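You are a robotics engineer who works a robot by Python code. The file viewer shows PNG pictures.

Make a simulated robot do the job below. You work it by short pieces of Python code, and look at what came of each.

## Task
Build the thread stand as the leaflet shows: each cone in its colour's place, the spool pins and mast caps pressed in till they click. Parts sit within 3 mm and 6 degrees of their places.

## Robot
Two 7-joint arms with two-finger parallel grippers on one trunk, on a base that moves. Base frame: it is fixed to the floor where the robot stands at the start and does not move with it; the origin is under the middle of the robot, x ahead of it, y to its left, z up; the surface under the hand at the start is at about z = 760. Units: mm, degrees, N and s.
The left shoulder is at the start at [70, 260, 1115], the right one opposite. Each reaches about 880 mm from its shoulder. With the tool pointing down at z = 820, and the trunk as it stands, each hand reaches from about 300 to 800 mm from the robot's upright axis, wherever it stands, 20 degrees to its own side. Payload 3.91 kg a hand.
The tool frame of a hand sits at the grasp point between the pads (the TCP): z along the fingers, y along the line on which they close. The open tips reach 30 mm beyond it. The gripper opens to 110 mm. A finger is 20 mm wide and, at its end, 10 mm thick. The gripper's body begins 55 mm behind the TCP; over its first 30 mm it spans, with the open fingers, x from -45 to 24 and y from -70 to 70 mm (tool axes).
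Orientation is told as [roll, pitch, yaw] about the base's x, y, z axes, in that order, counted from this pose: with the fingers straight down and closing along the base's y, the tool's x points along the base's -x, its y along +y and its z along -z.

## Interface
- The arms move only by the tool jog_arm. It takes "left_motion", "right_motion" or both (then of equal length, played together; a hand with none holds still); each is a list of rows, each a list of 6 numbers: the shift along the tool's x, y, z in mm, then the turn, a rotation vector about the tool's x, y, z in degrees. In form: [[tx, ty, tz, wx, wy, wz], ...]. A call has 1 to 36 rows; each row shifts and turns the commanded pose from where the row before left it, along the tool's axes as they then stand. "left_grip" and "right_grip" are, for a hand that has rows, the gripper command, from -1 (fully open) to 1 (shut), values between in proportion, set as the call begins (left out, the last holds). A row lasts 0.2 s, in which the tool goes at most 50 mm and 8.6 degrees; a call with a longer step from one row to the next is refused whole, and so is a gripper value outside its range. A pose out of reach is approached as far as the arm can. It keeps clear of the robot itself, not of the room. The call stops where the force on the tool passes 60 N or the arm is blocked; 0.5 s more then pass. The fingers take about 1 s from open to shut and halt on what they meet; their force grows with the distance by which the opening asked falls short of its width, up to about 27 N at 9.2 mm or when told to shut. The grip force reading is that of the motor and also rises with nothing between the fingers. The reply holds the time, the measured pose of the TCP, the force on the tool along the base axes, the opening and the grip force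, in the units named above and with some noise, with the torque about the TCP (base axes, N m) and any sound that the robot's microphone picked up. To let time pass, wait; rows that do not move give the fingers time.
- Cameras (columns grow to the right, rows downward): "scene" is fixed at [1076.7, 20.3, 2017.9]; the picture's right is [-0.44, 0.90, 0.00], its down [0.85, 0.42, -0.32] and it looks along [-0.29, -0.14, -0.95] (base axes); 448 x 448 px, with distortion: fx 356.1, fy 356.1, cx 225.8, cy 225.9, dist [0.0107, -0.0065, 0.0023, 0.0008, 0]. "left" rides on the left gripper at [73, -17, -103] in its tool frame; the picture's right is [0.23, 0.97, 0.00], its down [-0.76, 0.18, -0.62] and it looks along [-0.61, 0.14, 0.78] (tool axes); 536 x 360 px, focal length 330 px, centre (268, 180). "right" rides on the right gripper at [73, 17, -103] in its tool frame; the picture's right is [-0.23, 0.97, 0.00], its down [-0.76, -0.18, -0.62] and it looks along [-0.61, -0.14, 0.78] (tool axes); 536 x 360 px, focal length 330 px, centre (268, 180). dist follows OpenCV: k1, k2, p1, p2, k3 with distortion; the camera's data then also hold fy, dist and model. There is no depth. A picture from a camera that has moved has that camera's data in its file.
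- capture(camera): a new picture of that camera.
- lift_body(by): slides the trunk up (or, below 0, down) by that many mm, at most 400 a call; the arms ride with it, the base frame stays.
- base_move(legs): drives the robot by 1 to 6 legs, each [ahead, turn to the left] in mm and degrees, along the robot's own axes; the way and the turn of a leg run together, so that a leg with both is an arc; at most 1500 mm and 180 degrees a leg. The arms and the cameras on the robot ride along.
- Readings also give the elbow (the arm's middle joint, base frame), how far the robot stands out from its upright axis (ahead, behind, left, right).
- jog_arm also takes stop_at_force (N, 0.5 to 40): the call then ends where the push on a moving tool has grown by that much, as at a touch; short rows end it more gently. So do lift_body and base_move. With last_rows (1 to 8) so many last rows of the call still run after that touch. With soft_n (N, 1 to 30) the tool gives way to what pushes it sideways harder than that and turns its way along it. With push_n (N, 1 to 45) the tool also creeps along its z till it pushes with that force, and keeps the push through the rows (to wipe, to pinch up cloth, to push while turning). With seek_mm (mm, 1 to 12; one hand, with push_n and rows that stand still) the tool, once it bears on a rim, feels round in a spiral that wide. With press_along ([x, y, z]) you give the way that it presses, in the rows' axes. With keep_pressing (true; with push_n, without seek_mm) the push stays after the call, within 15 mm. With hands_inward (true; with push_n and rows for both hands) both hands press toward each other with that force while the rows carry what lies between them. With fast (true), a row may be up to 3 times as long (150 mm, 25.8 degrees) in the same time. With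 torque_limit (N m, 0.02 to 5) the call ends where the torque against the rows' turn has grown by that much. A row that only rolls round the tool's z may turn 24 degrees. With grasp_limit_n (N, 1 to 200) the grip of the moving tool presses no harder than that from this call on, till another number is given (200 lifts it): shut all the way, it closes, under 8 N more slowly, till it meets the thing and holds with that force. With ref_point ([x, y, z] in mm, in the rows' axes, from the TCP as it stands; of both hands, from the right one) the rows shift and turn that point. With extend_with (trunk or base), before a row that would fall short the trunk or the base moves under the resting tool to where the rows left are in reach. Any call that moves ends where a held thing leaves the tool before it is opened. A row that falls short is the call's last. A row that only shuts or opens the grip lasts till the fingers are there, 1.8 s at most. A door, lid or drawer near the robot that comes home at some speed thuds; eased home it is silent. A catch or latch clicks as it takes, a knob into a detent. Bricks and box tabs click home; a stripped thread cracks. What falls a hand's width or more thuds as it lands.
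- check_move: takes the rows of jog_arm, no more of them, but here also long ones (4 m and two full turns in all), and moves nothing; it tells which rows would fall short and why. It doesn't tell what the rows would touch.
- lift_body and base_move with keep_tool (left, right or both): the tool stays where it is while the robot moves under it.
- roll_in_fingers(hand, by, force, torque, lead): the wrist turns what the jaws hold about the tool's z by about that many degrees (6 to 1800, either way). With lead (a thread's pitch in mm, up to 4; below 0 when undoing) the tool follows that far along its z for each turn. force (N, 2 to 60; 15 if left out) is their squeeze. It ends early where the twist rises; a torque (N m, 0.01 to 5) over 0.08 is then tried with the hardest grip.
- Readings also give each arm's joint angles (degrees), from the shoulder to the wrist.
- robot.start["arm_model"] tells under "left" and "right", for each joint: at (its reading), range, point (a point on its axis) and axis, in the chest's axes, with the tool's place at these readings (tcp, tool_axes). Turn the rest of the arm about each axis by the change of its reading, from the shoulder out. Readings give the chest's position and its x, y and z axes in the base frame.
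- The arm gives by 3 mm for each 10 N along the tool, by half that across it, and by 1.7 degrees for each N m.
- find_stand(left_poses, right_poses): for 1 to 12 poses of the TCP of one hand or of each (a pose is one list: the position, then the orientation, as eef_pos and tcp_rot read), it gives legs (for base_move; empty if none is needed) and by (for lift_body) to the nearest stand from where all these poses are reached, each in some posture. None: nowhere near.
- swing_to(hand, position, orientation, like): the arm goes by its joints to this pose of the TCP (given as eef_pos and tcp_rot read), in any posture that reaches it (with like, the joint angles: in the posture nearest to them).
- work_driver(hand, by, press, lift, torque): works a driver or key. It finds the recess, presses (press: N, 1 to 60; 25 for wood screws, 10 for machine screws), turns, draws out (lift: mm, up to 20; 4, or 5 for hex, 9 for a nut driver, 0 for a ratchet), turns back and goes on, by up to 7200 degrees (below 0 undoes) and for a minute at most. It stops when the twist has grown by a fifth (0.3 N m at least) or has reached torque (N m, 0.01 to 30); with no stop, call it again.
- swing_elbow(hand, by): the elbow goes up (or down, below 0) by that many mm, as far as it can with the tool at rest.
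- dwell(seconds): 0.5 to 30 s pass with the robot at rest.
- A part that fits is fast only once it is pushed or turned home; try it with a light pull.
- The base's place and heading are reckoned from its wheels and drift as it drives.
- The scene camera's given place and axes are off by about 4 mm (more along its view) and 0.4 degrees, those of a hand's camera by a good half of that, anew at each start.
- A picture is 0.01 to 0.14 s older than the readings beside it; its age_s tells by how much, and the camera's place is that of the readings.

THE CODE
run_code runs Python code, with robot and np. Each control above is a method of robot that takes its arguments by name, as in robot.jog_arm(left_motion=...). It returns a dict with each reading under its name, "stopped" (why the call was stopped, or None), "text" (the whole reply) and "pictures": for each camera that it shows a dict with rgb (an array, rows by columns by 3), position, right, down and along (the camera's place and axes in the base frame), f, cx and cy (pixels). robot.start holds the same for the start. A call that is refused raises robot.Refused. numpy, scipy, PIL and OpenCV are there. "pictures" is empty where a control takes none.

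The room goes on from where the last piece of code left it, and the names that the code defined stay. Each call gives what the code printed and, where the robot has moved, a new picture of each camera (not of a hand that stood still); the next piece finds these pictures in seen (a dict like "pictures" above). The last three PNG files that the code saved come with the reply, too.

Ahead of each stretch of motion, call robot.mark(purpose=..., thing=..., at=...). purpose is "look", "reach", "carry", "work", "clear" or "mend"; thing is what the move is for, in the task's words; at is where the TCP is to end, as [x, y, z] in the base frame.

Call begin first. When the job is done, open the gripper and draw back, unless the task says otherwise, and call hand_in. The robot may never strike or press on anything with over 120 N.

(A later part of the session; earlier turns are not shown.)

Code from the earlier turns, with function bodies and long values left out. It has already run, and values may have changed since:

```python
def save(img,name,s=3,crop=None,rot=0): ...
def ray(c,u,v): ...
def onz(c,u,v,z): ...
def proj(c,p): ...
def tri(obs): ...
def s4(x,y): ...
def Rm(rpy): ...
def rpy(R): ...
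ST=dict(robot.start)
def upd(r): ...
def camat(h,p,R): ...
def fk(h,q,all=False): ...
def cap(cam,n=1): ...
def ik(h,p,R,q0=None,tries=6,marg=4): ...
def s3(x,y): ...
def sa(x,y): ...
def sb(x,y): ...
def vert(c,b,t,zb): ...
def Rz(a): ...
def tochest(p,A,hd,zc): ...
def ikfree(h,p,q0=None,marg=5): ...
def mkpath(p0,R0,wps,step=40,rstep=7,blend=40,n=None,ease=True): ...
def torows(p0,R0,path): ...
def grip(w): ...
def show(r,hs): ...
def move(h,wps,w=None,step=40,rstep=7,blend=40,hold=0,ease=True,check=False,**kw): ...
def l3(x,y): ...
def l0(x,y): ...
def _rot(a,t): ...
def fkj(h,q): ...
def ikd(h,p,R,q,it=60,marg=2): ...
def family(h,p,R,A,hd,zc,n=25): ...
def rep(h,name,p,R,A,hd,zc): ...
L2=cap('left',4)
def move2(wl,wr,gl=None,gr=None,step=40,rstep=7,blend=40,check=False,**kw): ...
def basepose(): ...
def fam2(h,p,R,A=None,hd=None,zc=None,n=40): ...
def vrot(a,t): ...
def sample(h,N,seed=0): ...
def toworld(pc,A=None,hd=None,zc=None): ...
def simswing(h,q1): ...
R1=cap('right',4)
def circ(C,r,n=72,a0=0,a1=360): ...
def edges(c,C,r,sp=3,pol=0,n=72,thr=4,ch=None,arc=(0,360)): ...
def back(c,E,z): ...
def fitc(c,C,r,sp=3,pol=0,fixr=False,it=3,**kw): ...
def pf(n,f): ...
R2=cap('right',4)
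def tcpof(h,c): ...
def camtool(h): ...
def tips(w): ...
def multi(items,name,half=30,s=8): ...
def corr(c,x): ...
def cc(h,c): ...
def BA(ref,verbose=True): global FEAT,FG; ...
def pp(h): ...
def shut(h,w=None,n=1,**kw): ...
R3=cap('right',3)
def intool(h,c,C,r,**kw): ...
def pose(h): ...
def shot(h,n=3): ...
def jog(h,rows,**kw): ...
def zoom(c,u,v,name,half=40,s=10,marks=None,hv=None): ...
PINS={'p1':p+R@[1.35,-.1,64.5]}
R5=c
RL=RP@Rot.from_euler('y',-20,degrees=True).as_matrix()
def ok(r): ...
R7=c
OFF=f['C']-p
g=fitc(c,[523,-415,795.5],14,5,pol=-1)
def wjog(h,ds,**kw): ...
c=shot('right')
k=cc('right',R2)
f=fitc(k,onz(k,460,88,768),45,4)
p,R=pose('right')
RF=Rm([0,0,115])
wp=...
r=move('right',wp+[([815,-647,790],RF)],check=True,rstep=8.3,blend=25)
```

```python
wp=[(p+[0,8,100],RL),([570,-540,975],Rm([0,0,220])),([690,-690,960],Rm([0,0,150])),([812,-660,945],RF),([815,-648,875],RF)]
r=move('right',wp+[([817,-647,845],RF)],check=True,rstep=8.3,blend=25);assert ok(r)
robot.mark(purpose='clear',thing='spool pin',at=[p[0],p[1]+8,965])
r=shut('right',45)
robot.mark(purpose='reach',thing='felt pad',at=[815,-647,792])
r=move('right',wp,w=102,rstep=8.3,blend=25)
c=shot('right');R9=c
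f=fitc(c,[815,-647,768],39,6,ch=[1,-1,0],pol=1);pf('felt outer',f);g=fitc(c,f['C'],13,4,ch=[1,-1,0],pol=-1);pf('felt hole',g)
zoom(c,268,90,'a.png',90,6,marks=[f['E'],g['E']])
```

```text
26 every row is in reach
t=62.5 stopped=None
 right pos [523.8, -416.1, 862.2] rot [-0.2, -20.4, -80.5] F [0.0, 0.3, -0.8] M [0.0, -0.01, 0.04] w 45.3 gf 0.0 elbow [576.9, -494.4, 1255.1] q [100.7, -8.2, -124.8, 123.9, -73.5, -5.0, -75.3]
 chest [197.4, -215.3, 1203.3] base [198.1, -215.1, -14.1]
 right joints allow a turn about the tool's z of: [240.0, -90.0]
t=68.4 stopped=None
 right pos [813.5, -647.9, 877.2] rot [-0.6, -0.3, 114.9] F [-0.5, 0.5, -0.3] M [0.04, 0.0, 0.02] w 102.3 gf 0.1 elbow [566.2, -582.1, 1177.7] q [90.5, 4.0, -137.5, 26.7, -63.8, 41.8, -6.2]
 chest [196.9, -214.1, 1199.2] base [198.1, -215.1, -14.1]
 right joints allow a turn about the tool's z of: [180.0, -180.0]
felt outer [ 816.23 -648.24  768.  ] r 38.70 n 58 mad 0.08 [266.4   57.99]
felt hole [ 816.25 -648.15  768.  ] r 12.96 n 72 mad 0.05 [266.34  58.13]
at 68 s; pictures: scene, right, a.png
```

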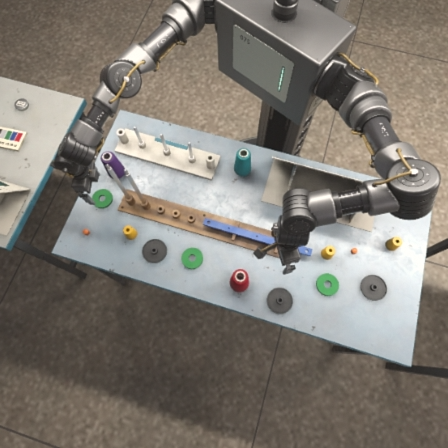

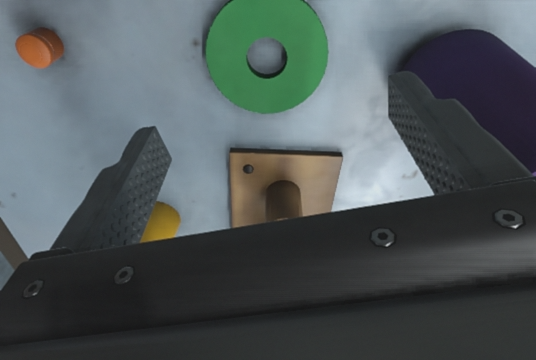

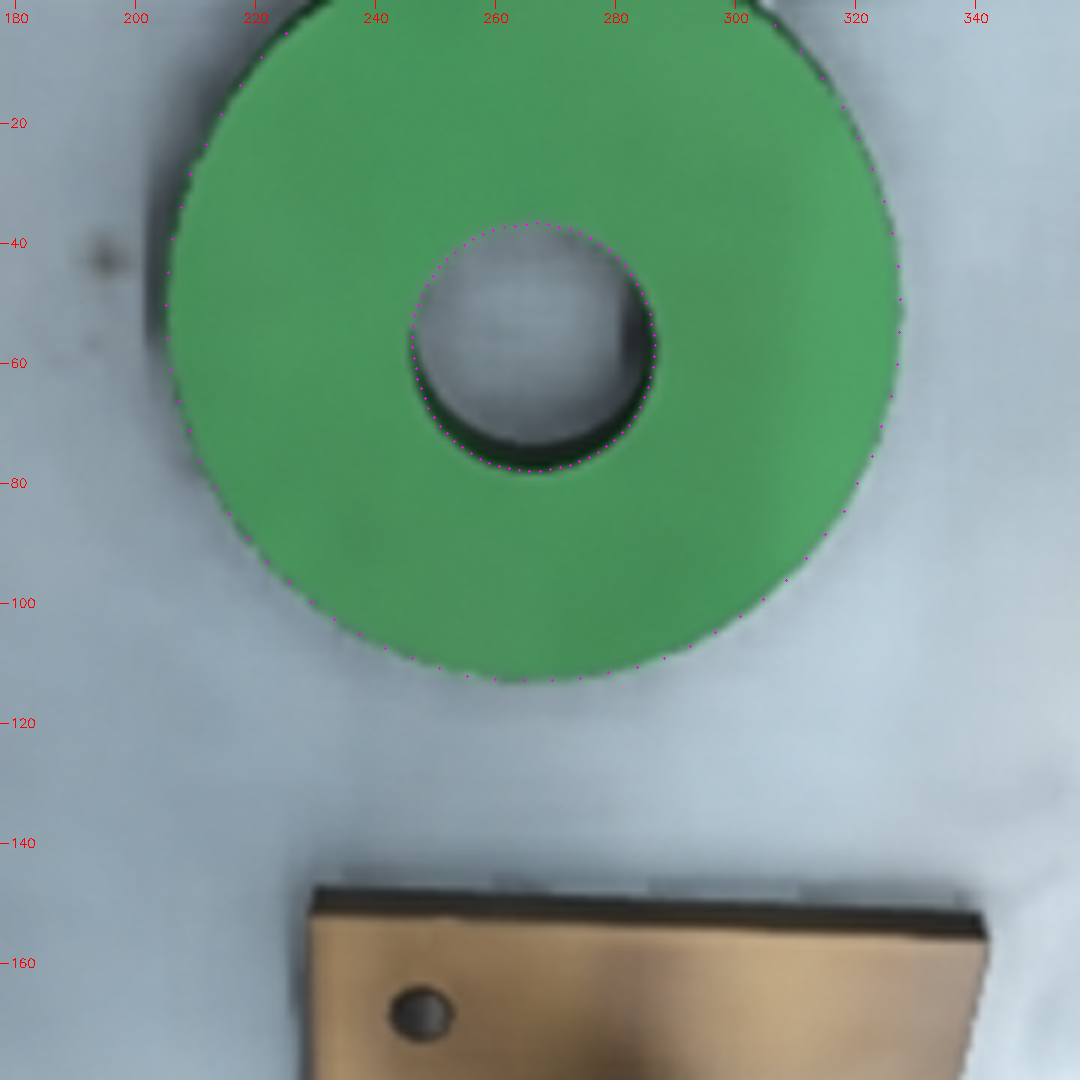

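```python
r=move('right',[([815.7,-647.5,850],RF)],step=15)
c=shot('right');f=fitc(c,[816,-647.6,767],39,6,ch=[1,-1,0],pol=1);pf('felt outer',f);print('in tool',c['R'].T@(f['C']-c['p']),c['p'],rpy(c['R']))
assert np.abs((c['R'].T@(f['C']-c['p']))[:2]).max()<3
r=upd(robot.lift_body(by=-64,stop_at_force=3));show(r,['right','left'])
c=shot('right');f=fitc(c,[816,-647.6,767],39,6,ch=[1,-1,0],pol=1);pf('felt outer',f);print('in tool',c['R'].T@(f['C']-c['p']),c['p'],rpy(c['R']))
```

```text
t=69.3 stopped=None
 right pos [816.0, -648.7, 848.3] rot [0.2, -0.4, 114.8] F [-0.3, 0.3, -0.7] M [-0.01, -0.01, 0.0] w 102.3 gf 0.1 elbow [570.4, -569.7, 1151.0] q [86.6, 1.3, -146.3, 21.8, -56.8, 48.8, -1.3]
 chest [197.2, -214.0, 1199.3] base [198.1, -215.1, -14.1]
 right joints allow a turn about the tool's z of: [170.0, -170.0]
felt outer [ 815.97 -647.76  767.  ] r 38.92 n 72 mad 0.07 [268.93  78.28]
in tool [-0.39 -0.38 81.71] [ 816.17 -648.67  848.7 ] [  0.13  -0.37 114.85]
t=73.5 stopped=the force on the tool changed by as much as was asked; the commanded pose is now the measured one
 right pos [817.4, -649.0, 789.2] rot [0.1, -0.3, 114.8] F [0.8, -0.3, 0.4] M [0.03, -0.02, -0.05] w 102.5 gf 0.1 elbow [567.6, -567.3, 1094.0] q [85.9, 1.1, -147.2, 21.2, -55.5, 49.4, -0.4]
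 left pos [769.1, 41.1, 940.9] rot [-0.2, 0.2, 130.0] F [0.0, -0.5, 0.2] M [0.03, -0.05, 0.0] w 109.9 gf 0.1 elbow [627.1, 222.9, 1263.9] q [120.5, 48.9, -126.2, 107.9, -72.2, 14.5, -70.9]
 chest [196.9, -215.5, 1145.9] base [198.1, -215.1, -14.1]
 stopped: the force on the tool changed by as much as was asked; the commanded pose is now the measured one
felt outer [ 816.34 -647.01  767.  ] r 38.82 n 72 mad 0.06 [270.1  132.29]
in tool [-1.6  -0.31 22.71] [ 816.8  -648.68  789.7 ] [  0.06  -0.29 114.86]
at 74 s; pictures: scene, right, left
```

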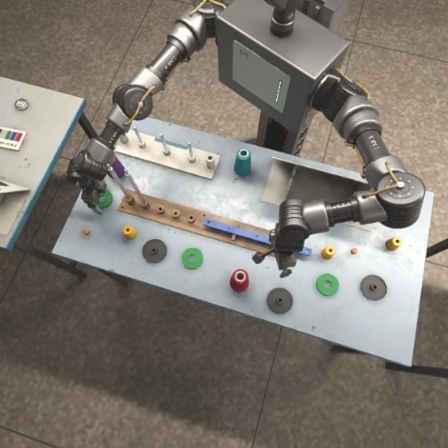

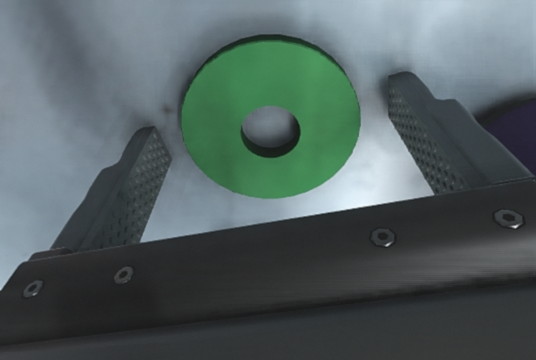

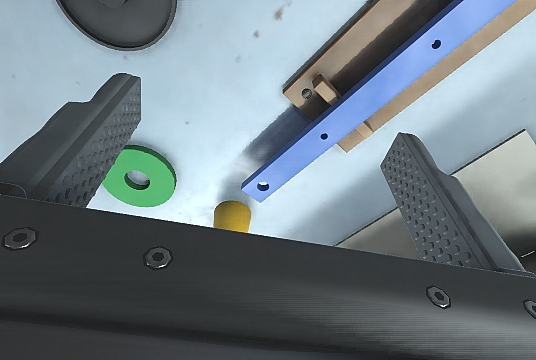

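```python
r=shut('right')
c=cap('right',3);f=intool('right',c,[-1.5,0,23],39,sp=5,ch=[1,-1,0],pol=1);pf('felt in tool',f)
robot.mark(purpose='carry',thing='felt pad',at=[816,-648,860])
r=upd(robot.lift_body(by=70));show(r,['right'])
c=cap('right',3);f=intool('right',c,[-1.5,0,23],39,sp=5,ch=[1,-1,0],pol=1);pf('felt in tool',f);g=intool('right',c,f['C'],13,sp=3,ch=[1,-1,0],pol=-1);pf('hole in tool',g)
k2=cc('right',R2);k3=cc('right',R3)
for z in [772,776,780]:
  for nm,k,uv in [('R2',k2,(463,98.5)),('R3',k3,(522,155)),('R5',R5,(483.2,28.9))]:
    f=fitc(k,onz(k,*uv,z),6.5,3,thr=1.5,pol=1);g=fitc(k,f['C'],12,2,thr=1);print(z,nm,f['C'],'r %.2f'%f['r'],g['C'],'r %.2f'%g['r'])
im=(np.clip(R5['rgb'].astype(float)*2.2,0,255)).astype(np.uint8);zoom(dict(rgb=im),476,35,'a.png',60,9,hv=50)
```

```text
t=74.8 stopped=None
 right pos [817.2, -649.1, 789.3] rot [0.0, -0.2, 114.9] F [0.0, -0.2, -0.5] M [-0.02, 0.03, 0.02] w 76.6 gf 27.2 elbow [567.6, -567.3, 1094.0] q [85.9, 1.2, -147.0, 21.2, -55.7, 49.2, -0.5]
 chest [197.0, -215.2, 1145.8] base [198.1, -215.1, -14.1]
 right joints allow a turn about the tool's z of: [170.0, -170.0]
felt in tool [-1.85 -0.08 23.  ] r 38.90 n 72 mad 0.09 [270.72 132.34]
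t=76.3 stopped=None
 right pos [816.3, -647.9, 858.7] rot [0.0, -0.3, 114.9] F [0.2, -0.7, -0.6] M [0.03, -0.02, 0.0] w 76.6 gf 26.7 elbow [568.1, -566.7, 1163.1] q [85.8, 1.1, -146.5, 20.9, -56.4, 48.9, -1.2]
 chest [197.3, -214.8, 1215.8] base [198.1, -215.1, -14.1]
felt in tool [-2.03 -0.04 23.  ] r 38.88 n 72 mad 0.09 [270.91 132.67]
hole in tool [-2.09 -0.05 23.  ] r 13.26 n 72 mad 0.06 [270.91 132.8 ]
772 R2 [ 907.66 -365.06  772.  ] r 6.50 [ 906.92 -364.47  772.  ] r 12.27
772 R3 [ 907.51 -366.01  772.  ] r 8.75 [ 908.75 -366.07  772.  ] r 12.15
772 R5 [ 907.42 -364.15  772.  ] r 6.53 [ 906.56 -363.53  772.  ] r 11.99
776 R2 [ 905.25 -363.06  776.  ] r 6.41 [ 904.53 -362.47  776.  ] r 12.09
776 R3 [ 903.97 -363.11  776.  ] r 8.56 [ 905.2  -363.13  776.  ] r 11.89
776 R5 [ 905.06 -362.99  776.  ] r 6.43 [ 904.22 -362.38  776.  ] r 11.80
780 R2 [ 902.85 -361.05  780.  ] r 6.32 [ 902.13 -360.48  780.  ] r 11.92
780 R3 [ 900.43 -360.18  780.  ] r 8.37 [ 901.64 -360.2   780.  ] r 11.62
780 R5 [ 902.7  -361.83  780.  ] r 6.34 [ 901.87 -361.23  780.  ] r 11.62
at 76 s; pictures: scene, right, left, a.png
```

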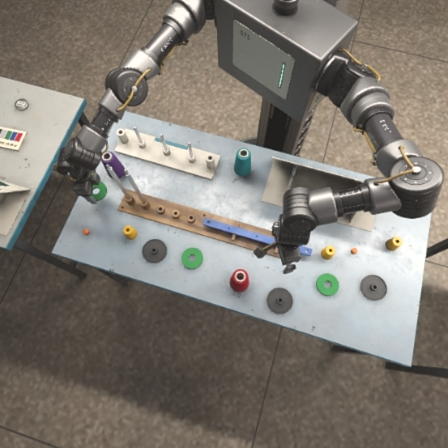

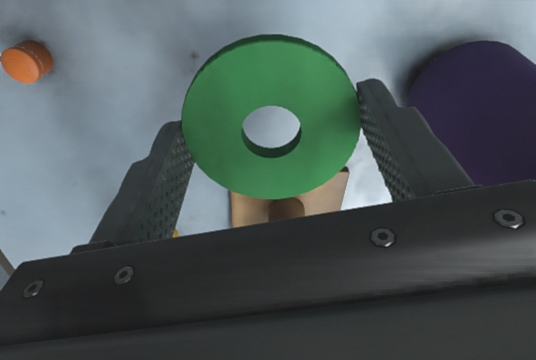

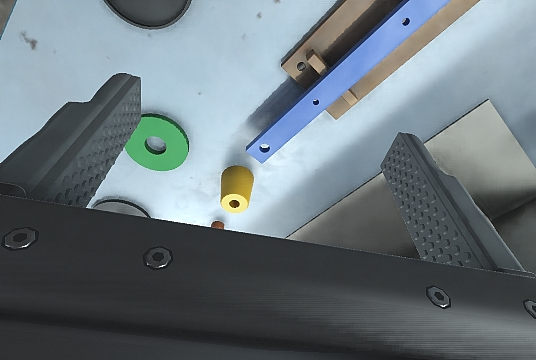

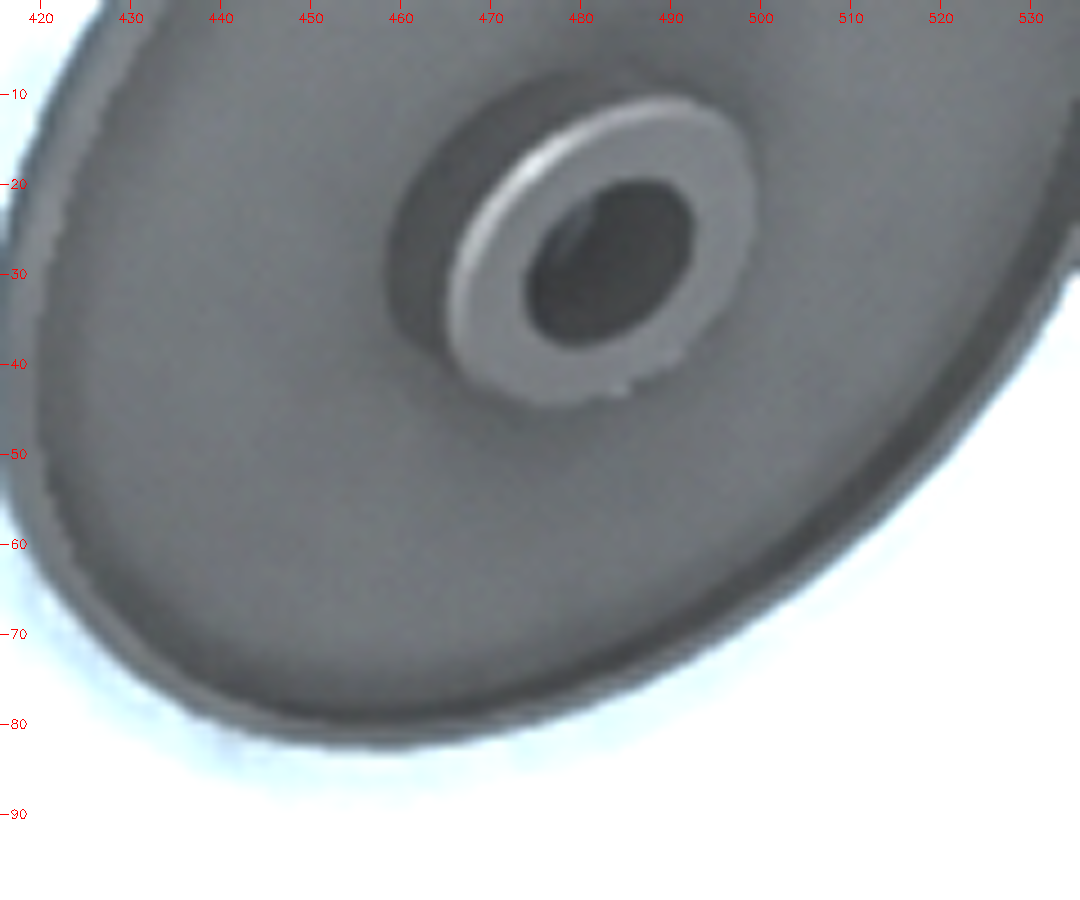

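```python
FELT_R=np.array([-2.05,-.05,23])
wp=[([808,-655,950],RF),([700,-730,965],RF),([560,-760,965],RF)]
r=move('right',wp,check=True);assert ok(r)
robot.mark(purpose='carry',thing='felt pad',at=[560,-760,965])
r=move('right',wp)
robot.mark(purpose='reach',thing='spool disc',at=[823,-255,1011])
r=upd(robot.base_move(legs=[[0,-28]]));show(r,['left','right'])
L4=shot('left')
```

```text
10 every row is in reach
t=78.9 stopped=None
 right pos [561.3, -759.3, 963.6] rot [-0.1, 0.2, 114.9] F [0.4, -0.4, -0.6] M [0.0, 0.0, 0.01] w 76.6 gf 27.8 elbow [339.3, -833.2, 1282.7] q [110.4, 57.2, -118.8, 103.4, -76.3, 7.8, 5.6]
 chest [196.8, -214.7, 1215.4] base [198.1, -215.1, -14.1]
 right joints allow a turn about the tool's z of: [160.0, -180.0]
t=80.9 stopped=None
 left pos [823.8, -256.5, 1010.1] rot [-0.2, 0.2, 102.3] F [1.2, -0.4, -0.1] M [-0.03, 0.03, 0.0] w 109.9 gf 0.1 elbow [779.3, -28.2, 1338.0] q [120.8, 48.8, -126.7, 107.9, -72.0, 14.6, -70.9]
 right pos [265.0, -866.6, 965.8] rot [-0.1, 0.2, 86.9] F [0.9, -0.5, 0.7] M [-0.01, -0.02, 0.0] w 76.6 gf 26.8 elbow [36.8, -828.7, 1281.6] q [110.4, 57.1, -118.7, 103.3, -76.4, 7.8, 5.6]
 chest [197.2, -214.3, 1215.4] base [194.1, -213.8, -42.1]
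at 81 s; pictures: scene, right, left
```

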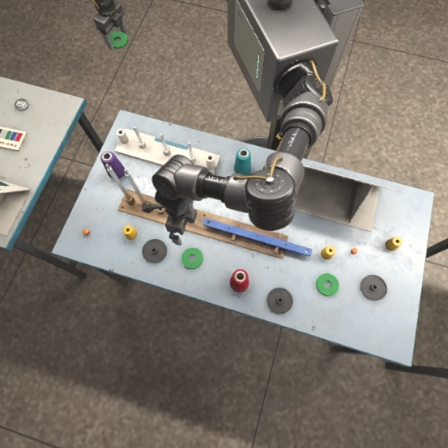

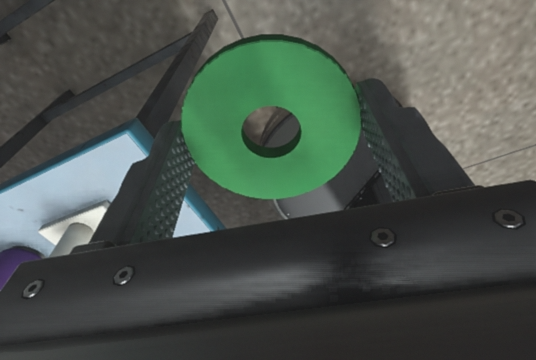

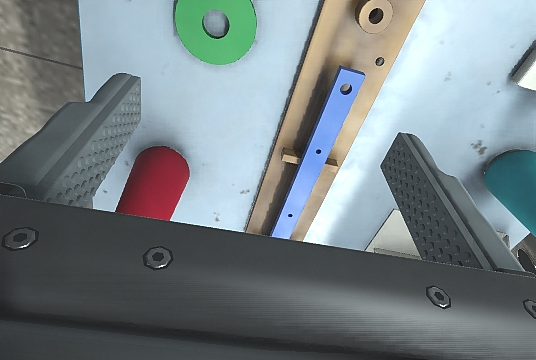

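```python
c=L4
for k,uv,z,r_ in [('rack3',(375.5,16.5),787,6.4),('barR',(346.5,88),792,5.7),('bar1',(318.5,151.5),792,2.8),('bar2',(290.5,215),792,2.8)]:
    f=fitc(c,onz(c,*uv,z),r_,3);pf(k,f)
k=cc('left',L2);print('before',onz(k,254.86,176.86,792),onz(k,302.03,167.95,792),FEAT['bar2'])
f=fitc(c,onz(c,216,24,766.5),13,3,ch=[1,-1,0],pol=-1);pf('felt2',f);FELT2=f['C']
RD=Rm([0,0,100])
wp=[([895,-350,930],RD),([903,-363,870],RD)]
r=move('left',wp+[([905,-363,795],RD),([905,-363,960],RD),([760,-330,975],RD),([600,-480,975],RD),([555,-622,960],RD),([555,-622,845],RD)],check=True)
```

```text
rack3 [ 740.88 -300.02  787.  ] r 6.44 n 72 mad 0.07 [375.58  15.72]
barR [ 729.2  -232.63  792.  ] r 5.96 n 72 mad 0.09 [345.56  88.8 ]
bar1 [ 716.19 -156.32  792.  ] r 2.99 n 72 mad 0.07 [318.02 151.23]
bar2 [698.69 -52.44 792.  ] r 2.93 n 72 mad 0.07 [289.7  215.06]
before [ 729.48 -234.36  792.  ] [ 717.09 -158.18  792.  ] [699.6  -54.61 792.06]
felt2 [ 868.59 -227.38  766.5 ] r 13.03 n 72 mad 0.08 [215.45  23.89]
27 every row is in reach
at 81 s; pictures: scene
```

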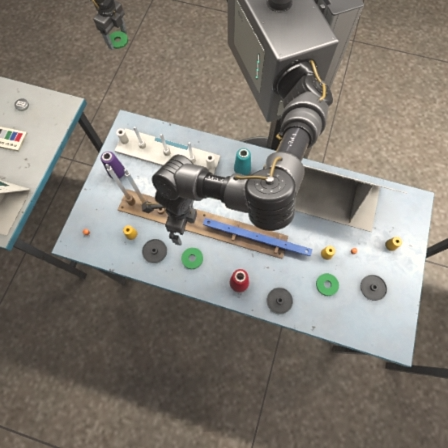

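```python
robot.mark(purpose='reach',thing='spool disc',at=[905,-362,795])
r=move('left',[([895,-350,930],RD),([905,-361,850],RD)],w=46)
c=shot('left');L5=c
f=fitc(c,[905,-361.5,776.5],6.5,6,thr=1.5,pol=1);pf('hole',f);g=fitc(c,f['C'],11.7,2,thr=1);pf('hub',g)
rm=fitc(c,[*f['C'][:2],767],45,4,pol=1,arc=(0,180));pf('rim',rm)
print('in tool',c['R'].T@(f['C']-c['p']),c['p'],rpy(c['R']))
im=(np.clip(c['rgb'].astype(float)*1.6,0,255)).astype(np.uint8);zoom(dict(rgb=im),268,80,'a.png',90,6,marks=[f['E'],g['E'],rm['E']])
```

```text
t=82.7 stopped=None
 left pos [903.0, -361.3, 849.9] rot [0.0, -0.2, 100.2] F [-0.2, -0.1, 0.3] M [-0.03, -0.01, -0.01] w 45.5 gf 0.0 elbow [787.5, -177.5, 1211.8] q [92.4, 29.4, -123.4, 63.3, -61.6, 15.7, -90.7]
 chest [197.5, -216.4, 1216.0] base [194.1, -213.8, -42.1]
 left joints allow a turn about the tool's z of: [90.0, -280.0]
hole [ 905.07 -363.23  776.5 ] r 6.50 n 72 mad 0.05 [269.91  81.65]
hub [ 904.83 -362.98  776.5 ] r 11.15 n 62 mad 0.16 [270.13  82.24]
rim [ 906.07 -360.92  767.  ] r 43.26 n 55 mad 0.28 [266.61  78.02]
in tool [ 2.33 -0.92 73.32] [ 903.8  -361.28  849.83] [  0.01  -0.15 100.15]
at 83 s; pictures: scene, left, a.png
```

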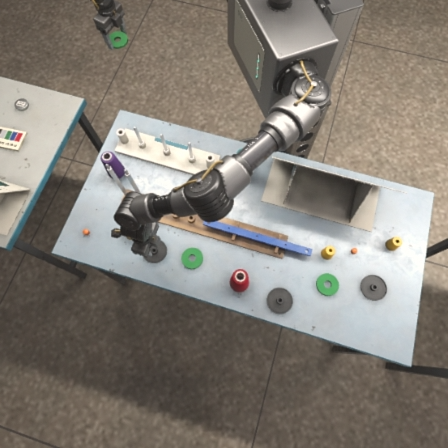

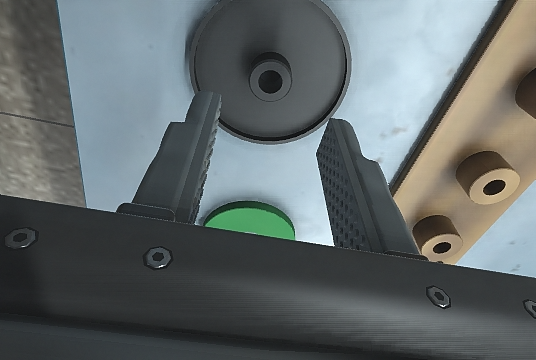

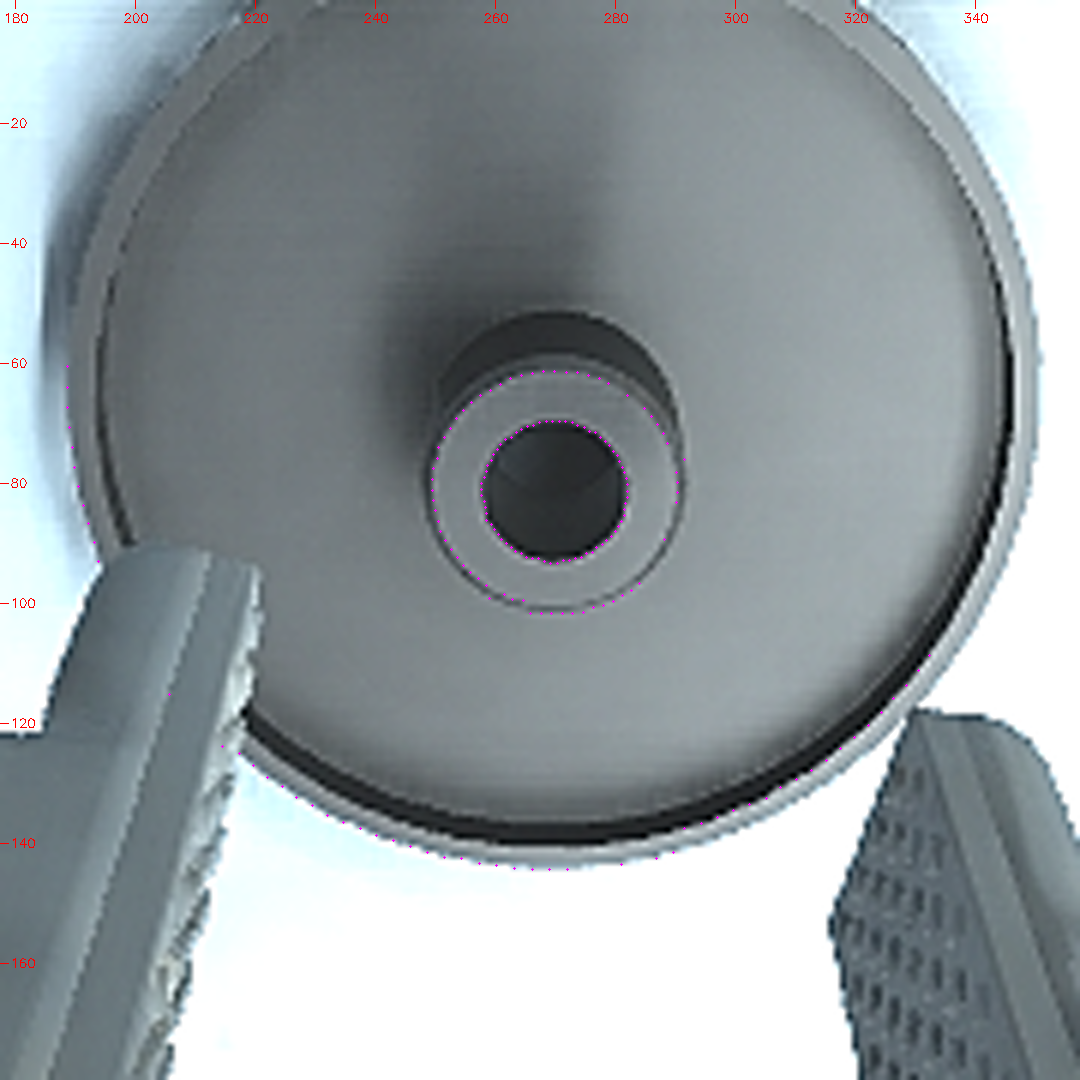

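```python
d=c['R'].T@(f['C']-c['p'])
r=jog('left',[[d[0]*.6,d[1]*.6,15],[d[0]*.4,d[1]*.4,15],[0,0,12],[0,0,5],[0,0,3],[0,0,3],[0,0,3],[0,0,3],[0,0,-.8]],stop_at_force=3,last_rows=1)
c=shot('left');f=fitc(c,[905,-363,776.5],6.5,6,thr=1.5,pol=1);pf('hole',f);print('in tool',c['R'].T@(f['C']-c['p']),c['p'],rpy(c['R']))
```

```text
t=86.2 stopped=stopped in row 9 (left hand): the force on the tool changed by as much as was asked; the commanded pose now lies on the row's line, as far along as the tool got
 left pos [906.5, -362.4, 793.4] rot [0.0, -0.2, 100.2] F [0.6, 1.0, 0.2] M [0.03, 0.01, 0.0] w 45.5 gf 0.1 elbow [776.7, -191.5, 1170.9] q [85.6, 26.4, -124.4, 55.8, -56.8, 16.0, -92.7]
 chest [197.4, -216.6, 1215.9] base [194.1, -213.8, -42.1]
 left joints allow a turn about the tool's z of: [90.0, -290.0]
 stopped in row 9 (left hand): the force on the tool changed by as much as was asked; the commanded pose now lies on the row's line, as far along as the tool got
hole [ 906.96 -363.23  776.5 ] r 6.50 n 72 mad 0.04 [272.27 140.18]
in tool [ 0.85  0.23 16.4 ] [ 907.03 -362.41  792.9 ] [ -0.05  -0.17 100.14]
at 86 s; pictures: scene, left
```

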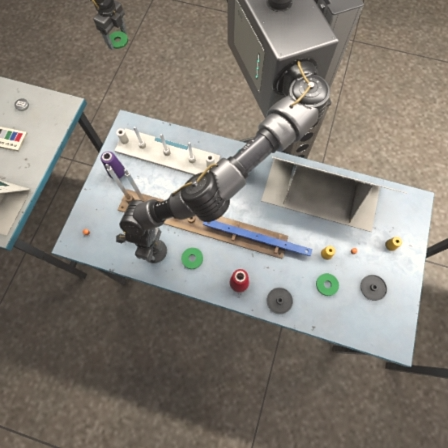

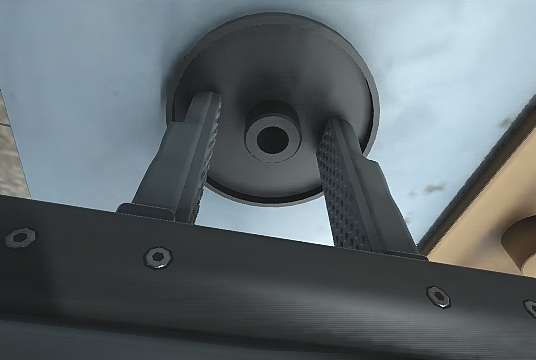

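```python
r=shut('left');p,R=pose('left')
assert 21<ST['left_width']<25
robot.mark(purpose='carry',thing='spool disc',at=[555,-622,848])
wp=[(p+[0,0,60],RD),([850,-320,930],RD),([735,-300,955],RD),([605,-400,955],RD),([622,-612,950],RD)]
r=move('left',wp,check=True);assert ok(r)
r=move('left',wp,blend=45)
c=shot('left');L6=c
f=intool('left',c,[.8,0,16.4],6.5,sp=4,thr=1.5,pol=1);pf('hole in tool',f);DT=f['C']
zoom(c,400,90,'a.png',90,6,marks=[proj(c,[555,-622,901.4]),proj(c,[555,-622,798.3])])
```

```text
t=87.0 stopped=None
 left pos [904.4, -364.1, 792.8] rot [0.0, -0.2, 100.1] F [-0.9, 0.0, 0.5] M [-0.04, -0.02, 0.03] w 23.0 gf 26.6 elbow [776.7, -191.5, 1170.9] q [85.6, 26.4, -124.4, 55.8, -56.8, 15.9, -92.6]
 chest [197.3, -216.6, 1215.9] base [194.1, -213.8, -42.1]
 left joints allow a turn about the tool's z of: [90.0, -290.0]
18 every row is in reach
t=91.1 stopped=None
 left pos [619.1, -610.6, 951.2] rot [-0.1, 0.2, 99.9] F [-0.1, 0.0, -0.8] M [0.0, -0.02, 0.0] w 23.0 gf 26.7 elbow [639.7, -376.3, 1280.9] q [101.8, -8.7, -116.4, 64.8, -68.6, 22.2, -53.0]
 chest [197.4, -216.6, 1215.9] base [194.1, -213.8, -42.1]
 left joints allow a turn about the tool's z of: [140.0, -230.0]
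hole in tool [ 0.29 -0.11 16.4 ] r 6.36 n 66 mad 0.09 [271.15 141.16]
at 91 s; pictures: scene, left, a.png
```

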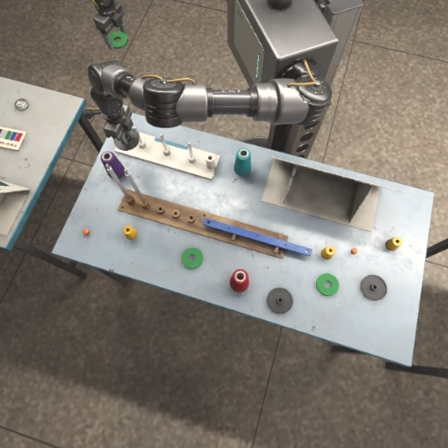

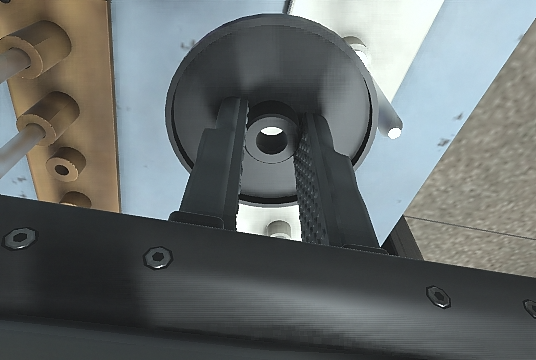

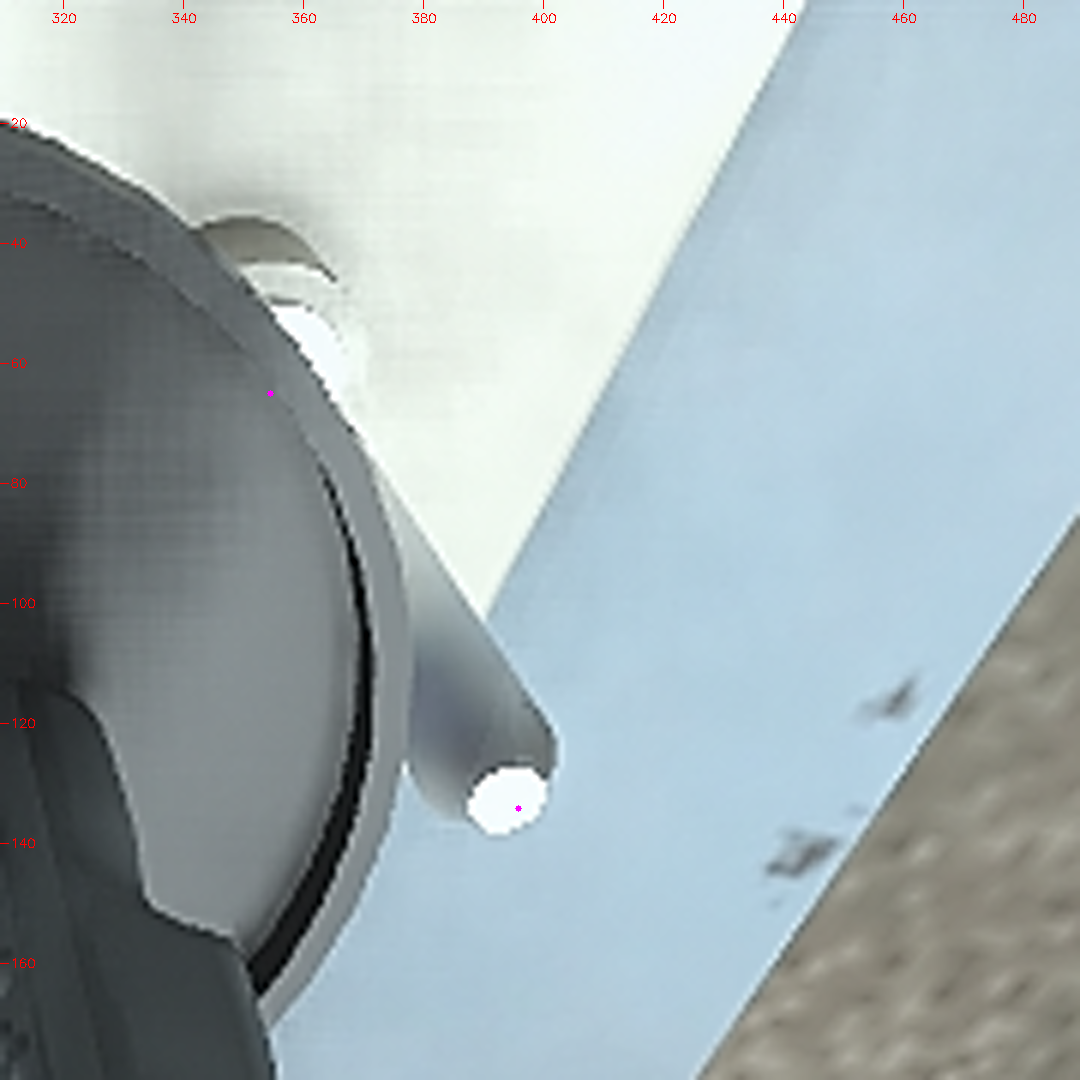

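```python
t=fitc(c,onz(c,393.8,132.8,901.4),3,2,pol=-1);pf('tip',t)
tgt=t['C']-RD@[DT[0],DT[1],0]
r=move('left',[([tgt[0],tgt[1],947],RD)],step=25)
p,R=pp('left');e=tgt-p;print(e)
r=wjog('left',[[e[0]*.7,e[1]*.7,-5]]+[[0,0,-5]]*6+[[0,0,0]]*2,stop_at_force=4)
c=shot('left');zoom(c,268,130,'a.png',60,8)
```

```text
tip [ 556.31 -622.32  901.4 ] r 3.16 n 72 mad 0.09 [394.08 132.85]
t=93.0 stopped=None
 left pos [556.8, -620.9, 945.8] rot [0.1, -0.1, 100.1] F [-0.2, -0.5, -1.5] M [-0.01, -0.01, 0.01] w 23.0 gf 27.1 elbow [609.3, -393.8, 1274.2] q [101.3, -13.7, -113.3, 66.8, -70.1, 20.3, -46.2]
 chest [197.4, -216.7, 1215.9] base [194.1, -213.8, -42.1]
 left joints allow a turn about the tool's z of: [150.0, -220.0]
left at [ 557.38 -621.04  946.25] [  0.14  -0.16 100.07]
[ -1.23  -1.01 -44.85]
t=95.6 stopped=None
 left pos [555.8, -621.6, 914.0] rot [0.1, -0.1, 100.1] F [0.3, 0.3, -0.7] M [-0.01, -0.01, 0.02] w 23.0 gf 26.9 elbow [608.9, -396.3, 1253.3] q [97.6, -14.6, -115.3, 64.9, -68.0, 18.1, -46.7]
 chest [197.3, -216.8, 1215.9] base [194.1, -213.8, -42.1]
 left joints allow a turn about the tool's z of: [150.0, -230.0]
at 96 s; pictures: scene, left, a.png
```

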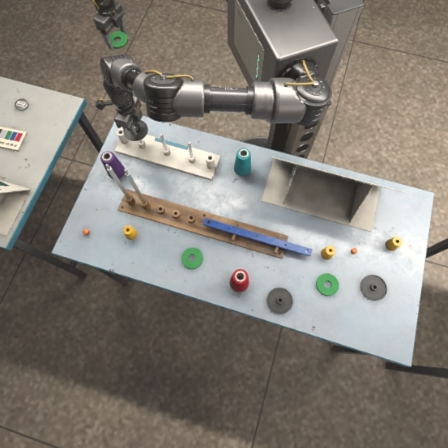

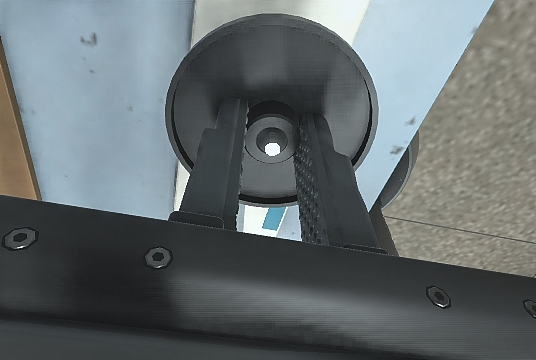

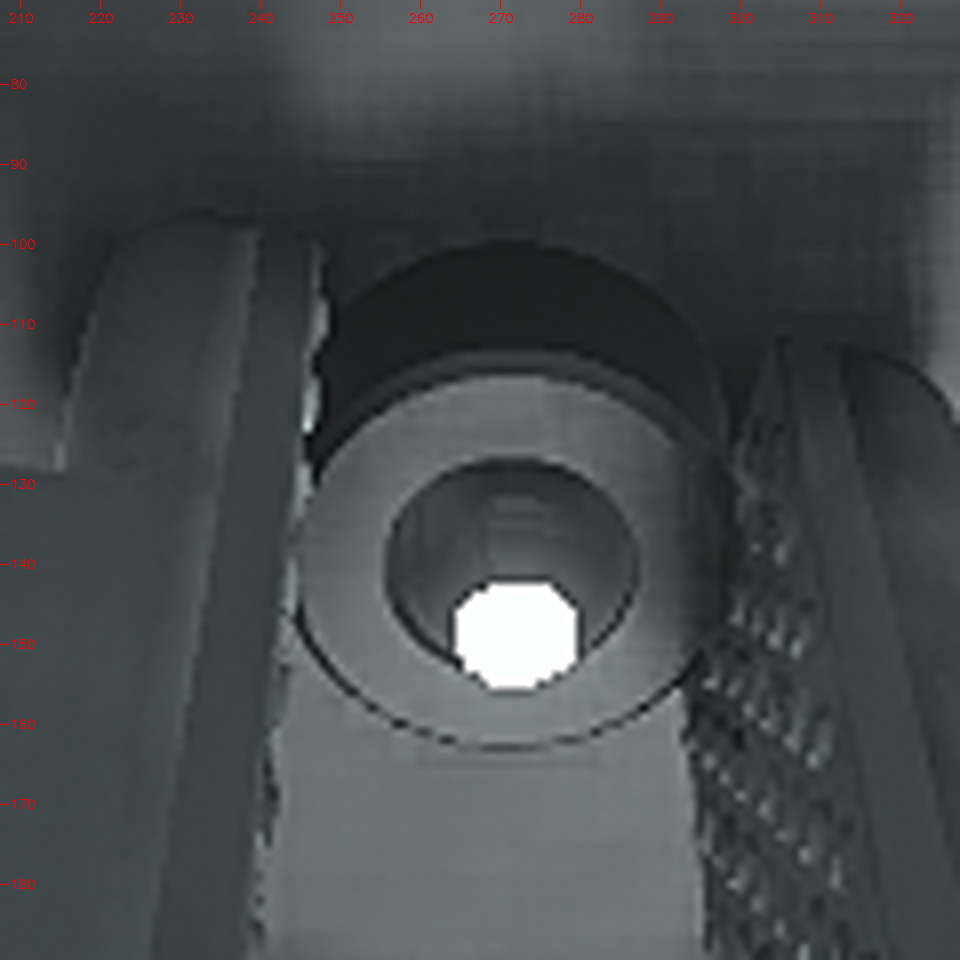

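```python
r=wjog('left',[[0,0,-5]]*12+[[0,0,-3]]*9,stop_at_force=5)
c=shot('left');print(c['p'])
```

```text
t=99.3 stopped=stopped in row 16 (left hand): the force on the tool changed by as much as was asked; the commanded pose now lies on the row's line, as far along as the tool got
 left pos [556.4, -622.6, 847.3] rot [0.1, -0.1, 100.0] F [-0.8, 0.7, 0.7] M [0.01, 0.06, -0.01] w 23.0 gf 27.3 elbow [598.9, -404.4, 1202.5] q [90.3, -16.5, -119.8, 59.1, -64.0, 15.3, -49.1]
 chest [197.1, -216.6, 1215.9] base [194.1, -213.8, -42.1]
 left joints allow a turn about the tool's z of: [140.0, -230.0]
 stopped in row 16 (left hand): the force on the tool changed by as much as was asked; the commanded pose now lies on the row's line, as far along as the tool got
[ 556.62 -622.49  847.1 ]
at 99 s; pictures: scene, left
```

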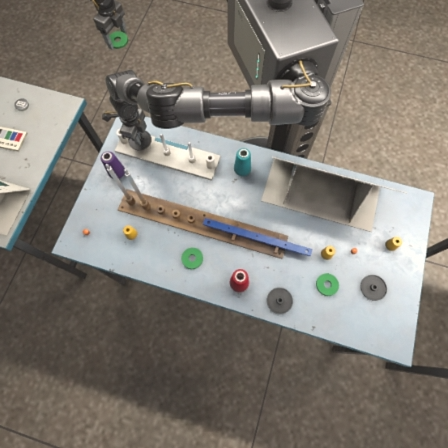

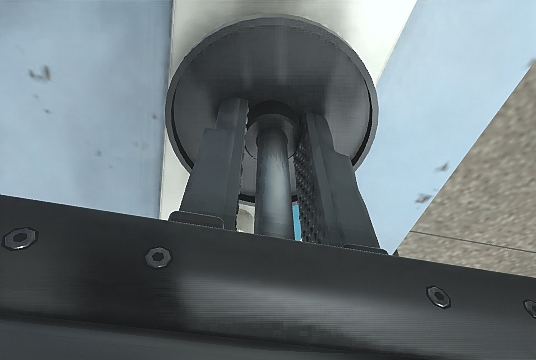

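```python
PL={'p1':c['p']+c['R']@[DT[0],DT[1],0]}
robot.mark(purpose='clear',thing='spool disc',at=[556,-622,950])
r=shut('left',46)
c=shot('left');L7=c
for z in [809,812,815]:
    g=fitc(c,[*PL['p1'][:2],z],11.2,5,thr=1,pol=-1,arc=(200,360));rm=fitc(c,[*PL['p1'][:2],z-9.5],45,5,pol=1,arc=(200,360));print(z,g['C'],g['r'],rm['C'],rm['r'])
zoom(c,268,110,'a.png',110,5,marks=[g['E'],rm['E']])
```

```text
t=100.0 stopped=None
 left pos [556.9, -622.8, 846.9] rot [0.1, -0.1, 100.0] F [-0.1, 0.0, 2.1] M [0.0, -0.01, 0.01] w 45.6 gf 0.1 elbow [597.4, -405.5, 1203.7] q [90.3, -16.4, -119.8, 59.1, -64.0, 15.3, -49.1]
 chest [197.2, -216.7, 1215.9] base [194.1, -213.8, -42.1]
 left joints allow a turn about the tool's z of: [140.0, -230.0]
809 [ 556.31 -622.32  809.  ] 10.019489169666274 [ 555.01 -618.87  799.5 ] 47.39526590727799
812 [ 556.98 -623.8   812.  ] 9.779920315970475 [ 555.66 -620.31  802.5 ] 46.41723075117762
815 [ 556.69 -622.38  815.  ] 11.060918305561664 [ 556.32 -621.74  805.5 ] 45.439289317459185
at 100 s; pictures: scene, left, a.png
```

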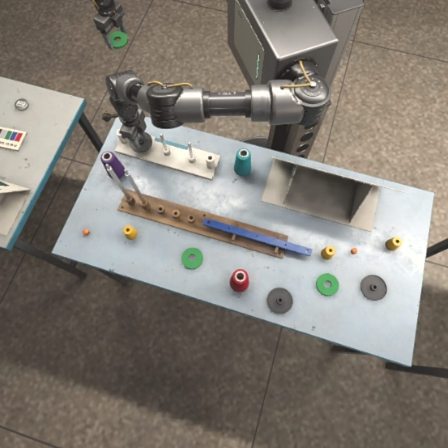

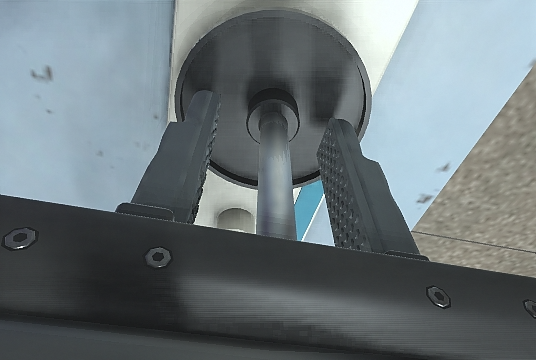

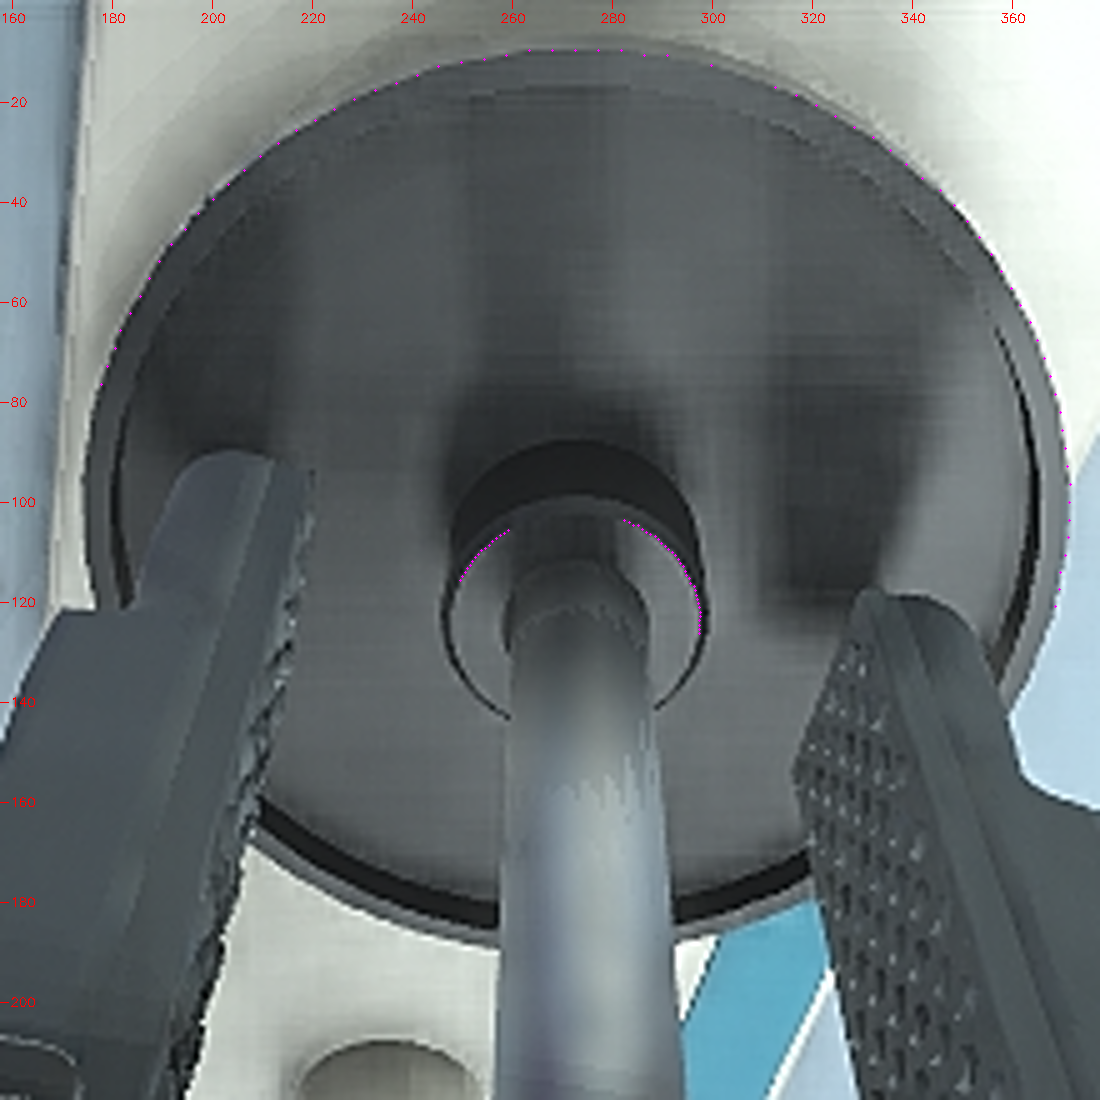

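```python
p,R=pose('left')
robot.mark(purpose='reach',thing='spool disc',at=[866,118,794])
wp=[([p[0],p[1],960],RD),([605,-400,960],RD),([735,-290,955],RD),([810,-80,950],RD),([864,115,940],RD),([866,118,850],RD)]
r=move('left',wp+[([866,118,793],RD)],check=True,blend=30,step=45);assert ok(r)
r=move('left',wp,blend=30,step=45)
c=shot('left');L8=c
f=fitc(c,[866,118,776.5],6.5,8,thr=1.5,pol=1);pf('hole',f);g=fitc(c,f['C'],11.2,2,thr=1);pf('hub',g)
print('in tool',c['R'].T@(f['C']-c['p']),c['p'],rpy(c['R']))
zoom(c,268,80,'a.png',90,5,marks=[f['E'],g['E']])
```

```text
25 left hand would fall short: row 19, 20, 21 (row 19: joint 3, 5 at its end (1 is at the shoulder); short by 44.0 mm and 0.0 degrees; another posture of the arm reaches the last pose; with extend_with the robot looks for a place from which the rows are in reach)
Traceback (most recent call last):
  File "code48", line 5, in <module>
    r=move('left',wp+[([866,118,793],RD)],check=True,blend=30,step=45);assert ok(r)
                                                                              ~~^^^
AssertionError
at 100 s; pictures: scene
```

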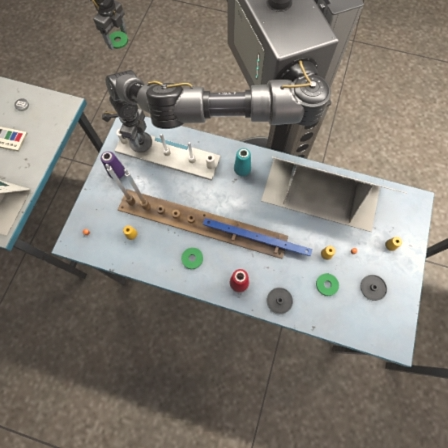

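```python
def chk(h,wps,dz=0,**kw):
    p0,R0=pose(h);w=[(np.array(p,float)-[0,0,dz],R) for p,R in wps]
    rows=torows(p0,R0,mkpath(p0,R0,w,kw.get('step',45),kw.get('rstep',8),kw.get('blend',30),ease=False))
    if len(rows)>36: rows=torows(p0,R0,mkpath(p0,R0,w,45,8,kw.get('blend',30),n=36,ease=False))
    r=robot.check_move(**{h+'_motion':rows});print(len(rows),r['text']);return ok(r)
out=[([556,-622,955],RD),([605,-400,955],RD),([735,-290,950],RD),([810,-80,945],RD)]
for dz in [50,75,100]:
    print('dz',dz)
    chk('left',out+[([864,115,935],RD),([866,118,793],RD),([864,115,935],RD)]+out[::-1][:3]+[([539,-519,955],RD),([539,-519,847],RD)],dz)
    chk('left',out+[([800,200,920],RD),([678,393,880],RD),([678,393,793],RD),([678,393,880],RD),([800,200,920],RD)]+out[::-1][:3]+[([523,-415,955],RD),([523,-415,847],RD)],dz)
```

```text
dz 50
36 every row is in reach
36 every row is in reach
dz 75
36 every row is in reach
36 every row is in reach
dz 100
36 every row is in reach
36 left hand would fall short: row 18 (row 18: joint 3, 7 at its end (1 is at the shoulder); short by 7.0 mm and 0.0 degrees; another posture of the arm reaches the last pose; with extend_with the robot looks for a place from which the rows are in reach)
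at 100 s; pictures: scene
```

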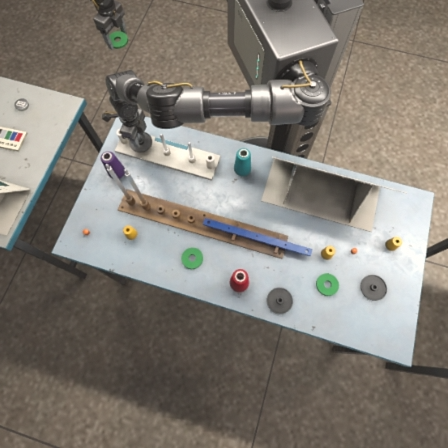

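```python
robot.mark(purpose='reach',thing='spool disc',at=[866,118,794])
r=upd(robot.lift_body(by=55))
p,R=pose('left')
wp=[([p[0],p[1],960],RD),([605,-400,955],RD),([735,-290,950],RD),([810,-80,945],RD),([864,115,935],RD),([866,118,845],RD)]
assert chk('left',wp+[([866,118,793],RD)])
r=move('left',wp,blend=22,step=45)
c=shot('left');L8=c
f=fitc(c,[866,118,776.5],6.5,8,thr=1.5,pol=1);pf('hole',f);g=fitc(c,f['C'],11.2,2,thr=1);pf('hub',g)
print('in tool',c['R'].T@(f['C']-c['p']),c['p'],rpy(c['R']))
zoom(c,268,80,'a.png',90,5,marks=[f['E'],g['E']])
```

```text
23 every row is in reach
t=107.0 stopped=None
 left pos [869.7, 114.6, 848.4] rot [0.1, 0.2, 100.0] F [0.7, 0.2, 1.0] M [0.0, 0.01, -0.04] w 45.6 gf 0.1 elbow [698.0, 195.8, 1254.5] q [92.6, 89.2, -130.4, 84.0, -52.3, 3.8, -132.0]
 chest [197.6, -215.1, 1272.4] base [194.1, -213.8, -42.1]
 left joints allow a turn about the tool's z of: [40.0, -300.0]
hole [864.87 115.35 776.5 ] r 9.17 n 63 mad 0.34 [278.91  94.08]
hub [864.33 116.31 776.5 ] r 10.89 n 27 mad 0.36 [279.09  95.98]
in tool [-2.45  5.21 70.94] [870.43 114.17 847.44] [  0.05   0.26 100.07]
at 107 s; pictures: scene, right, left, a.png
```

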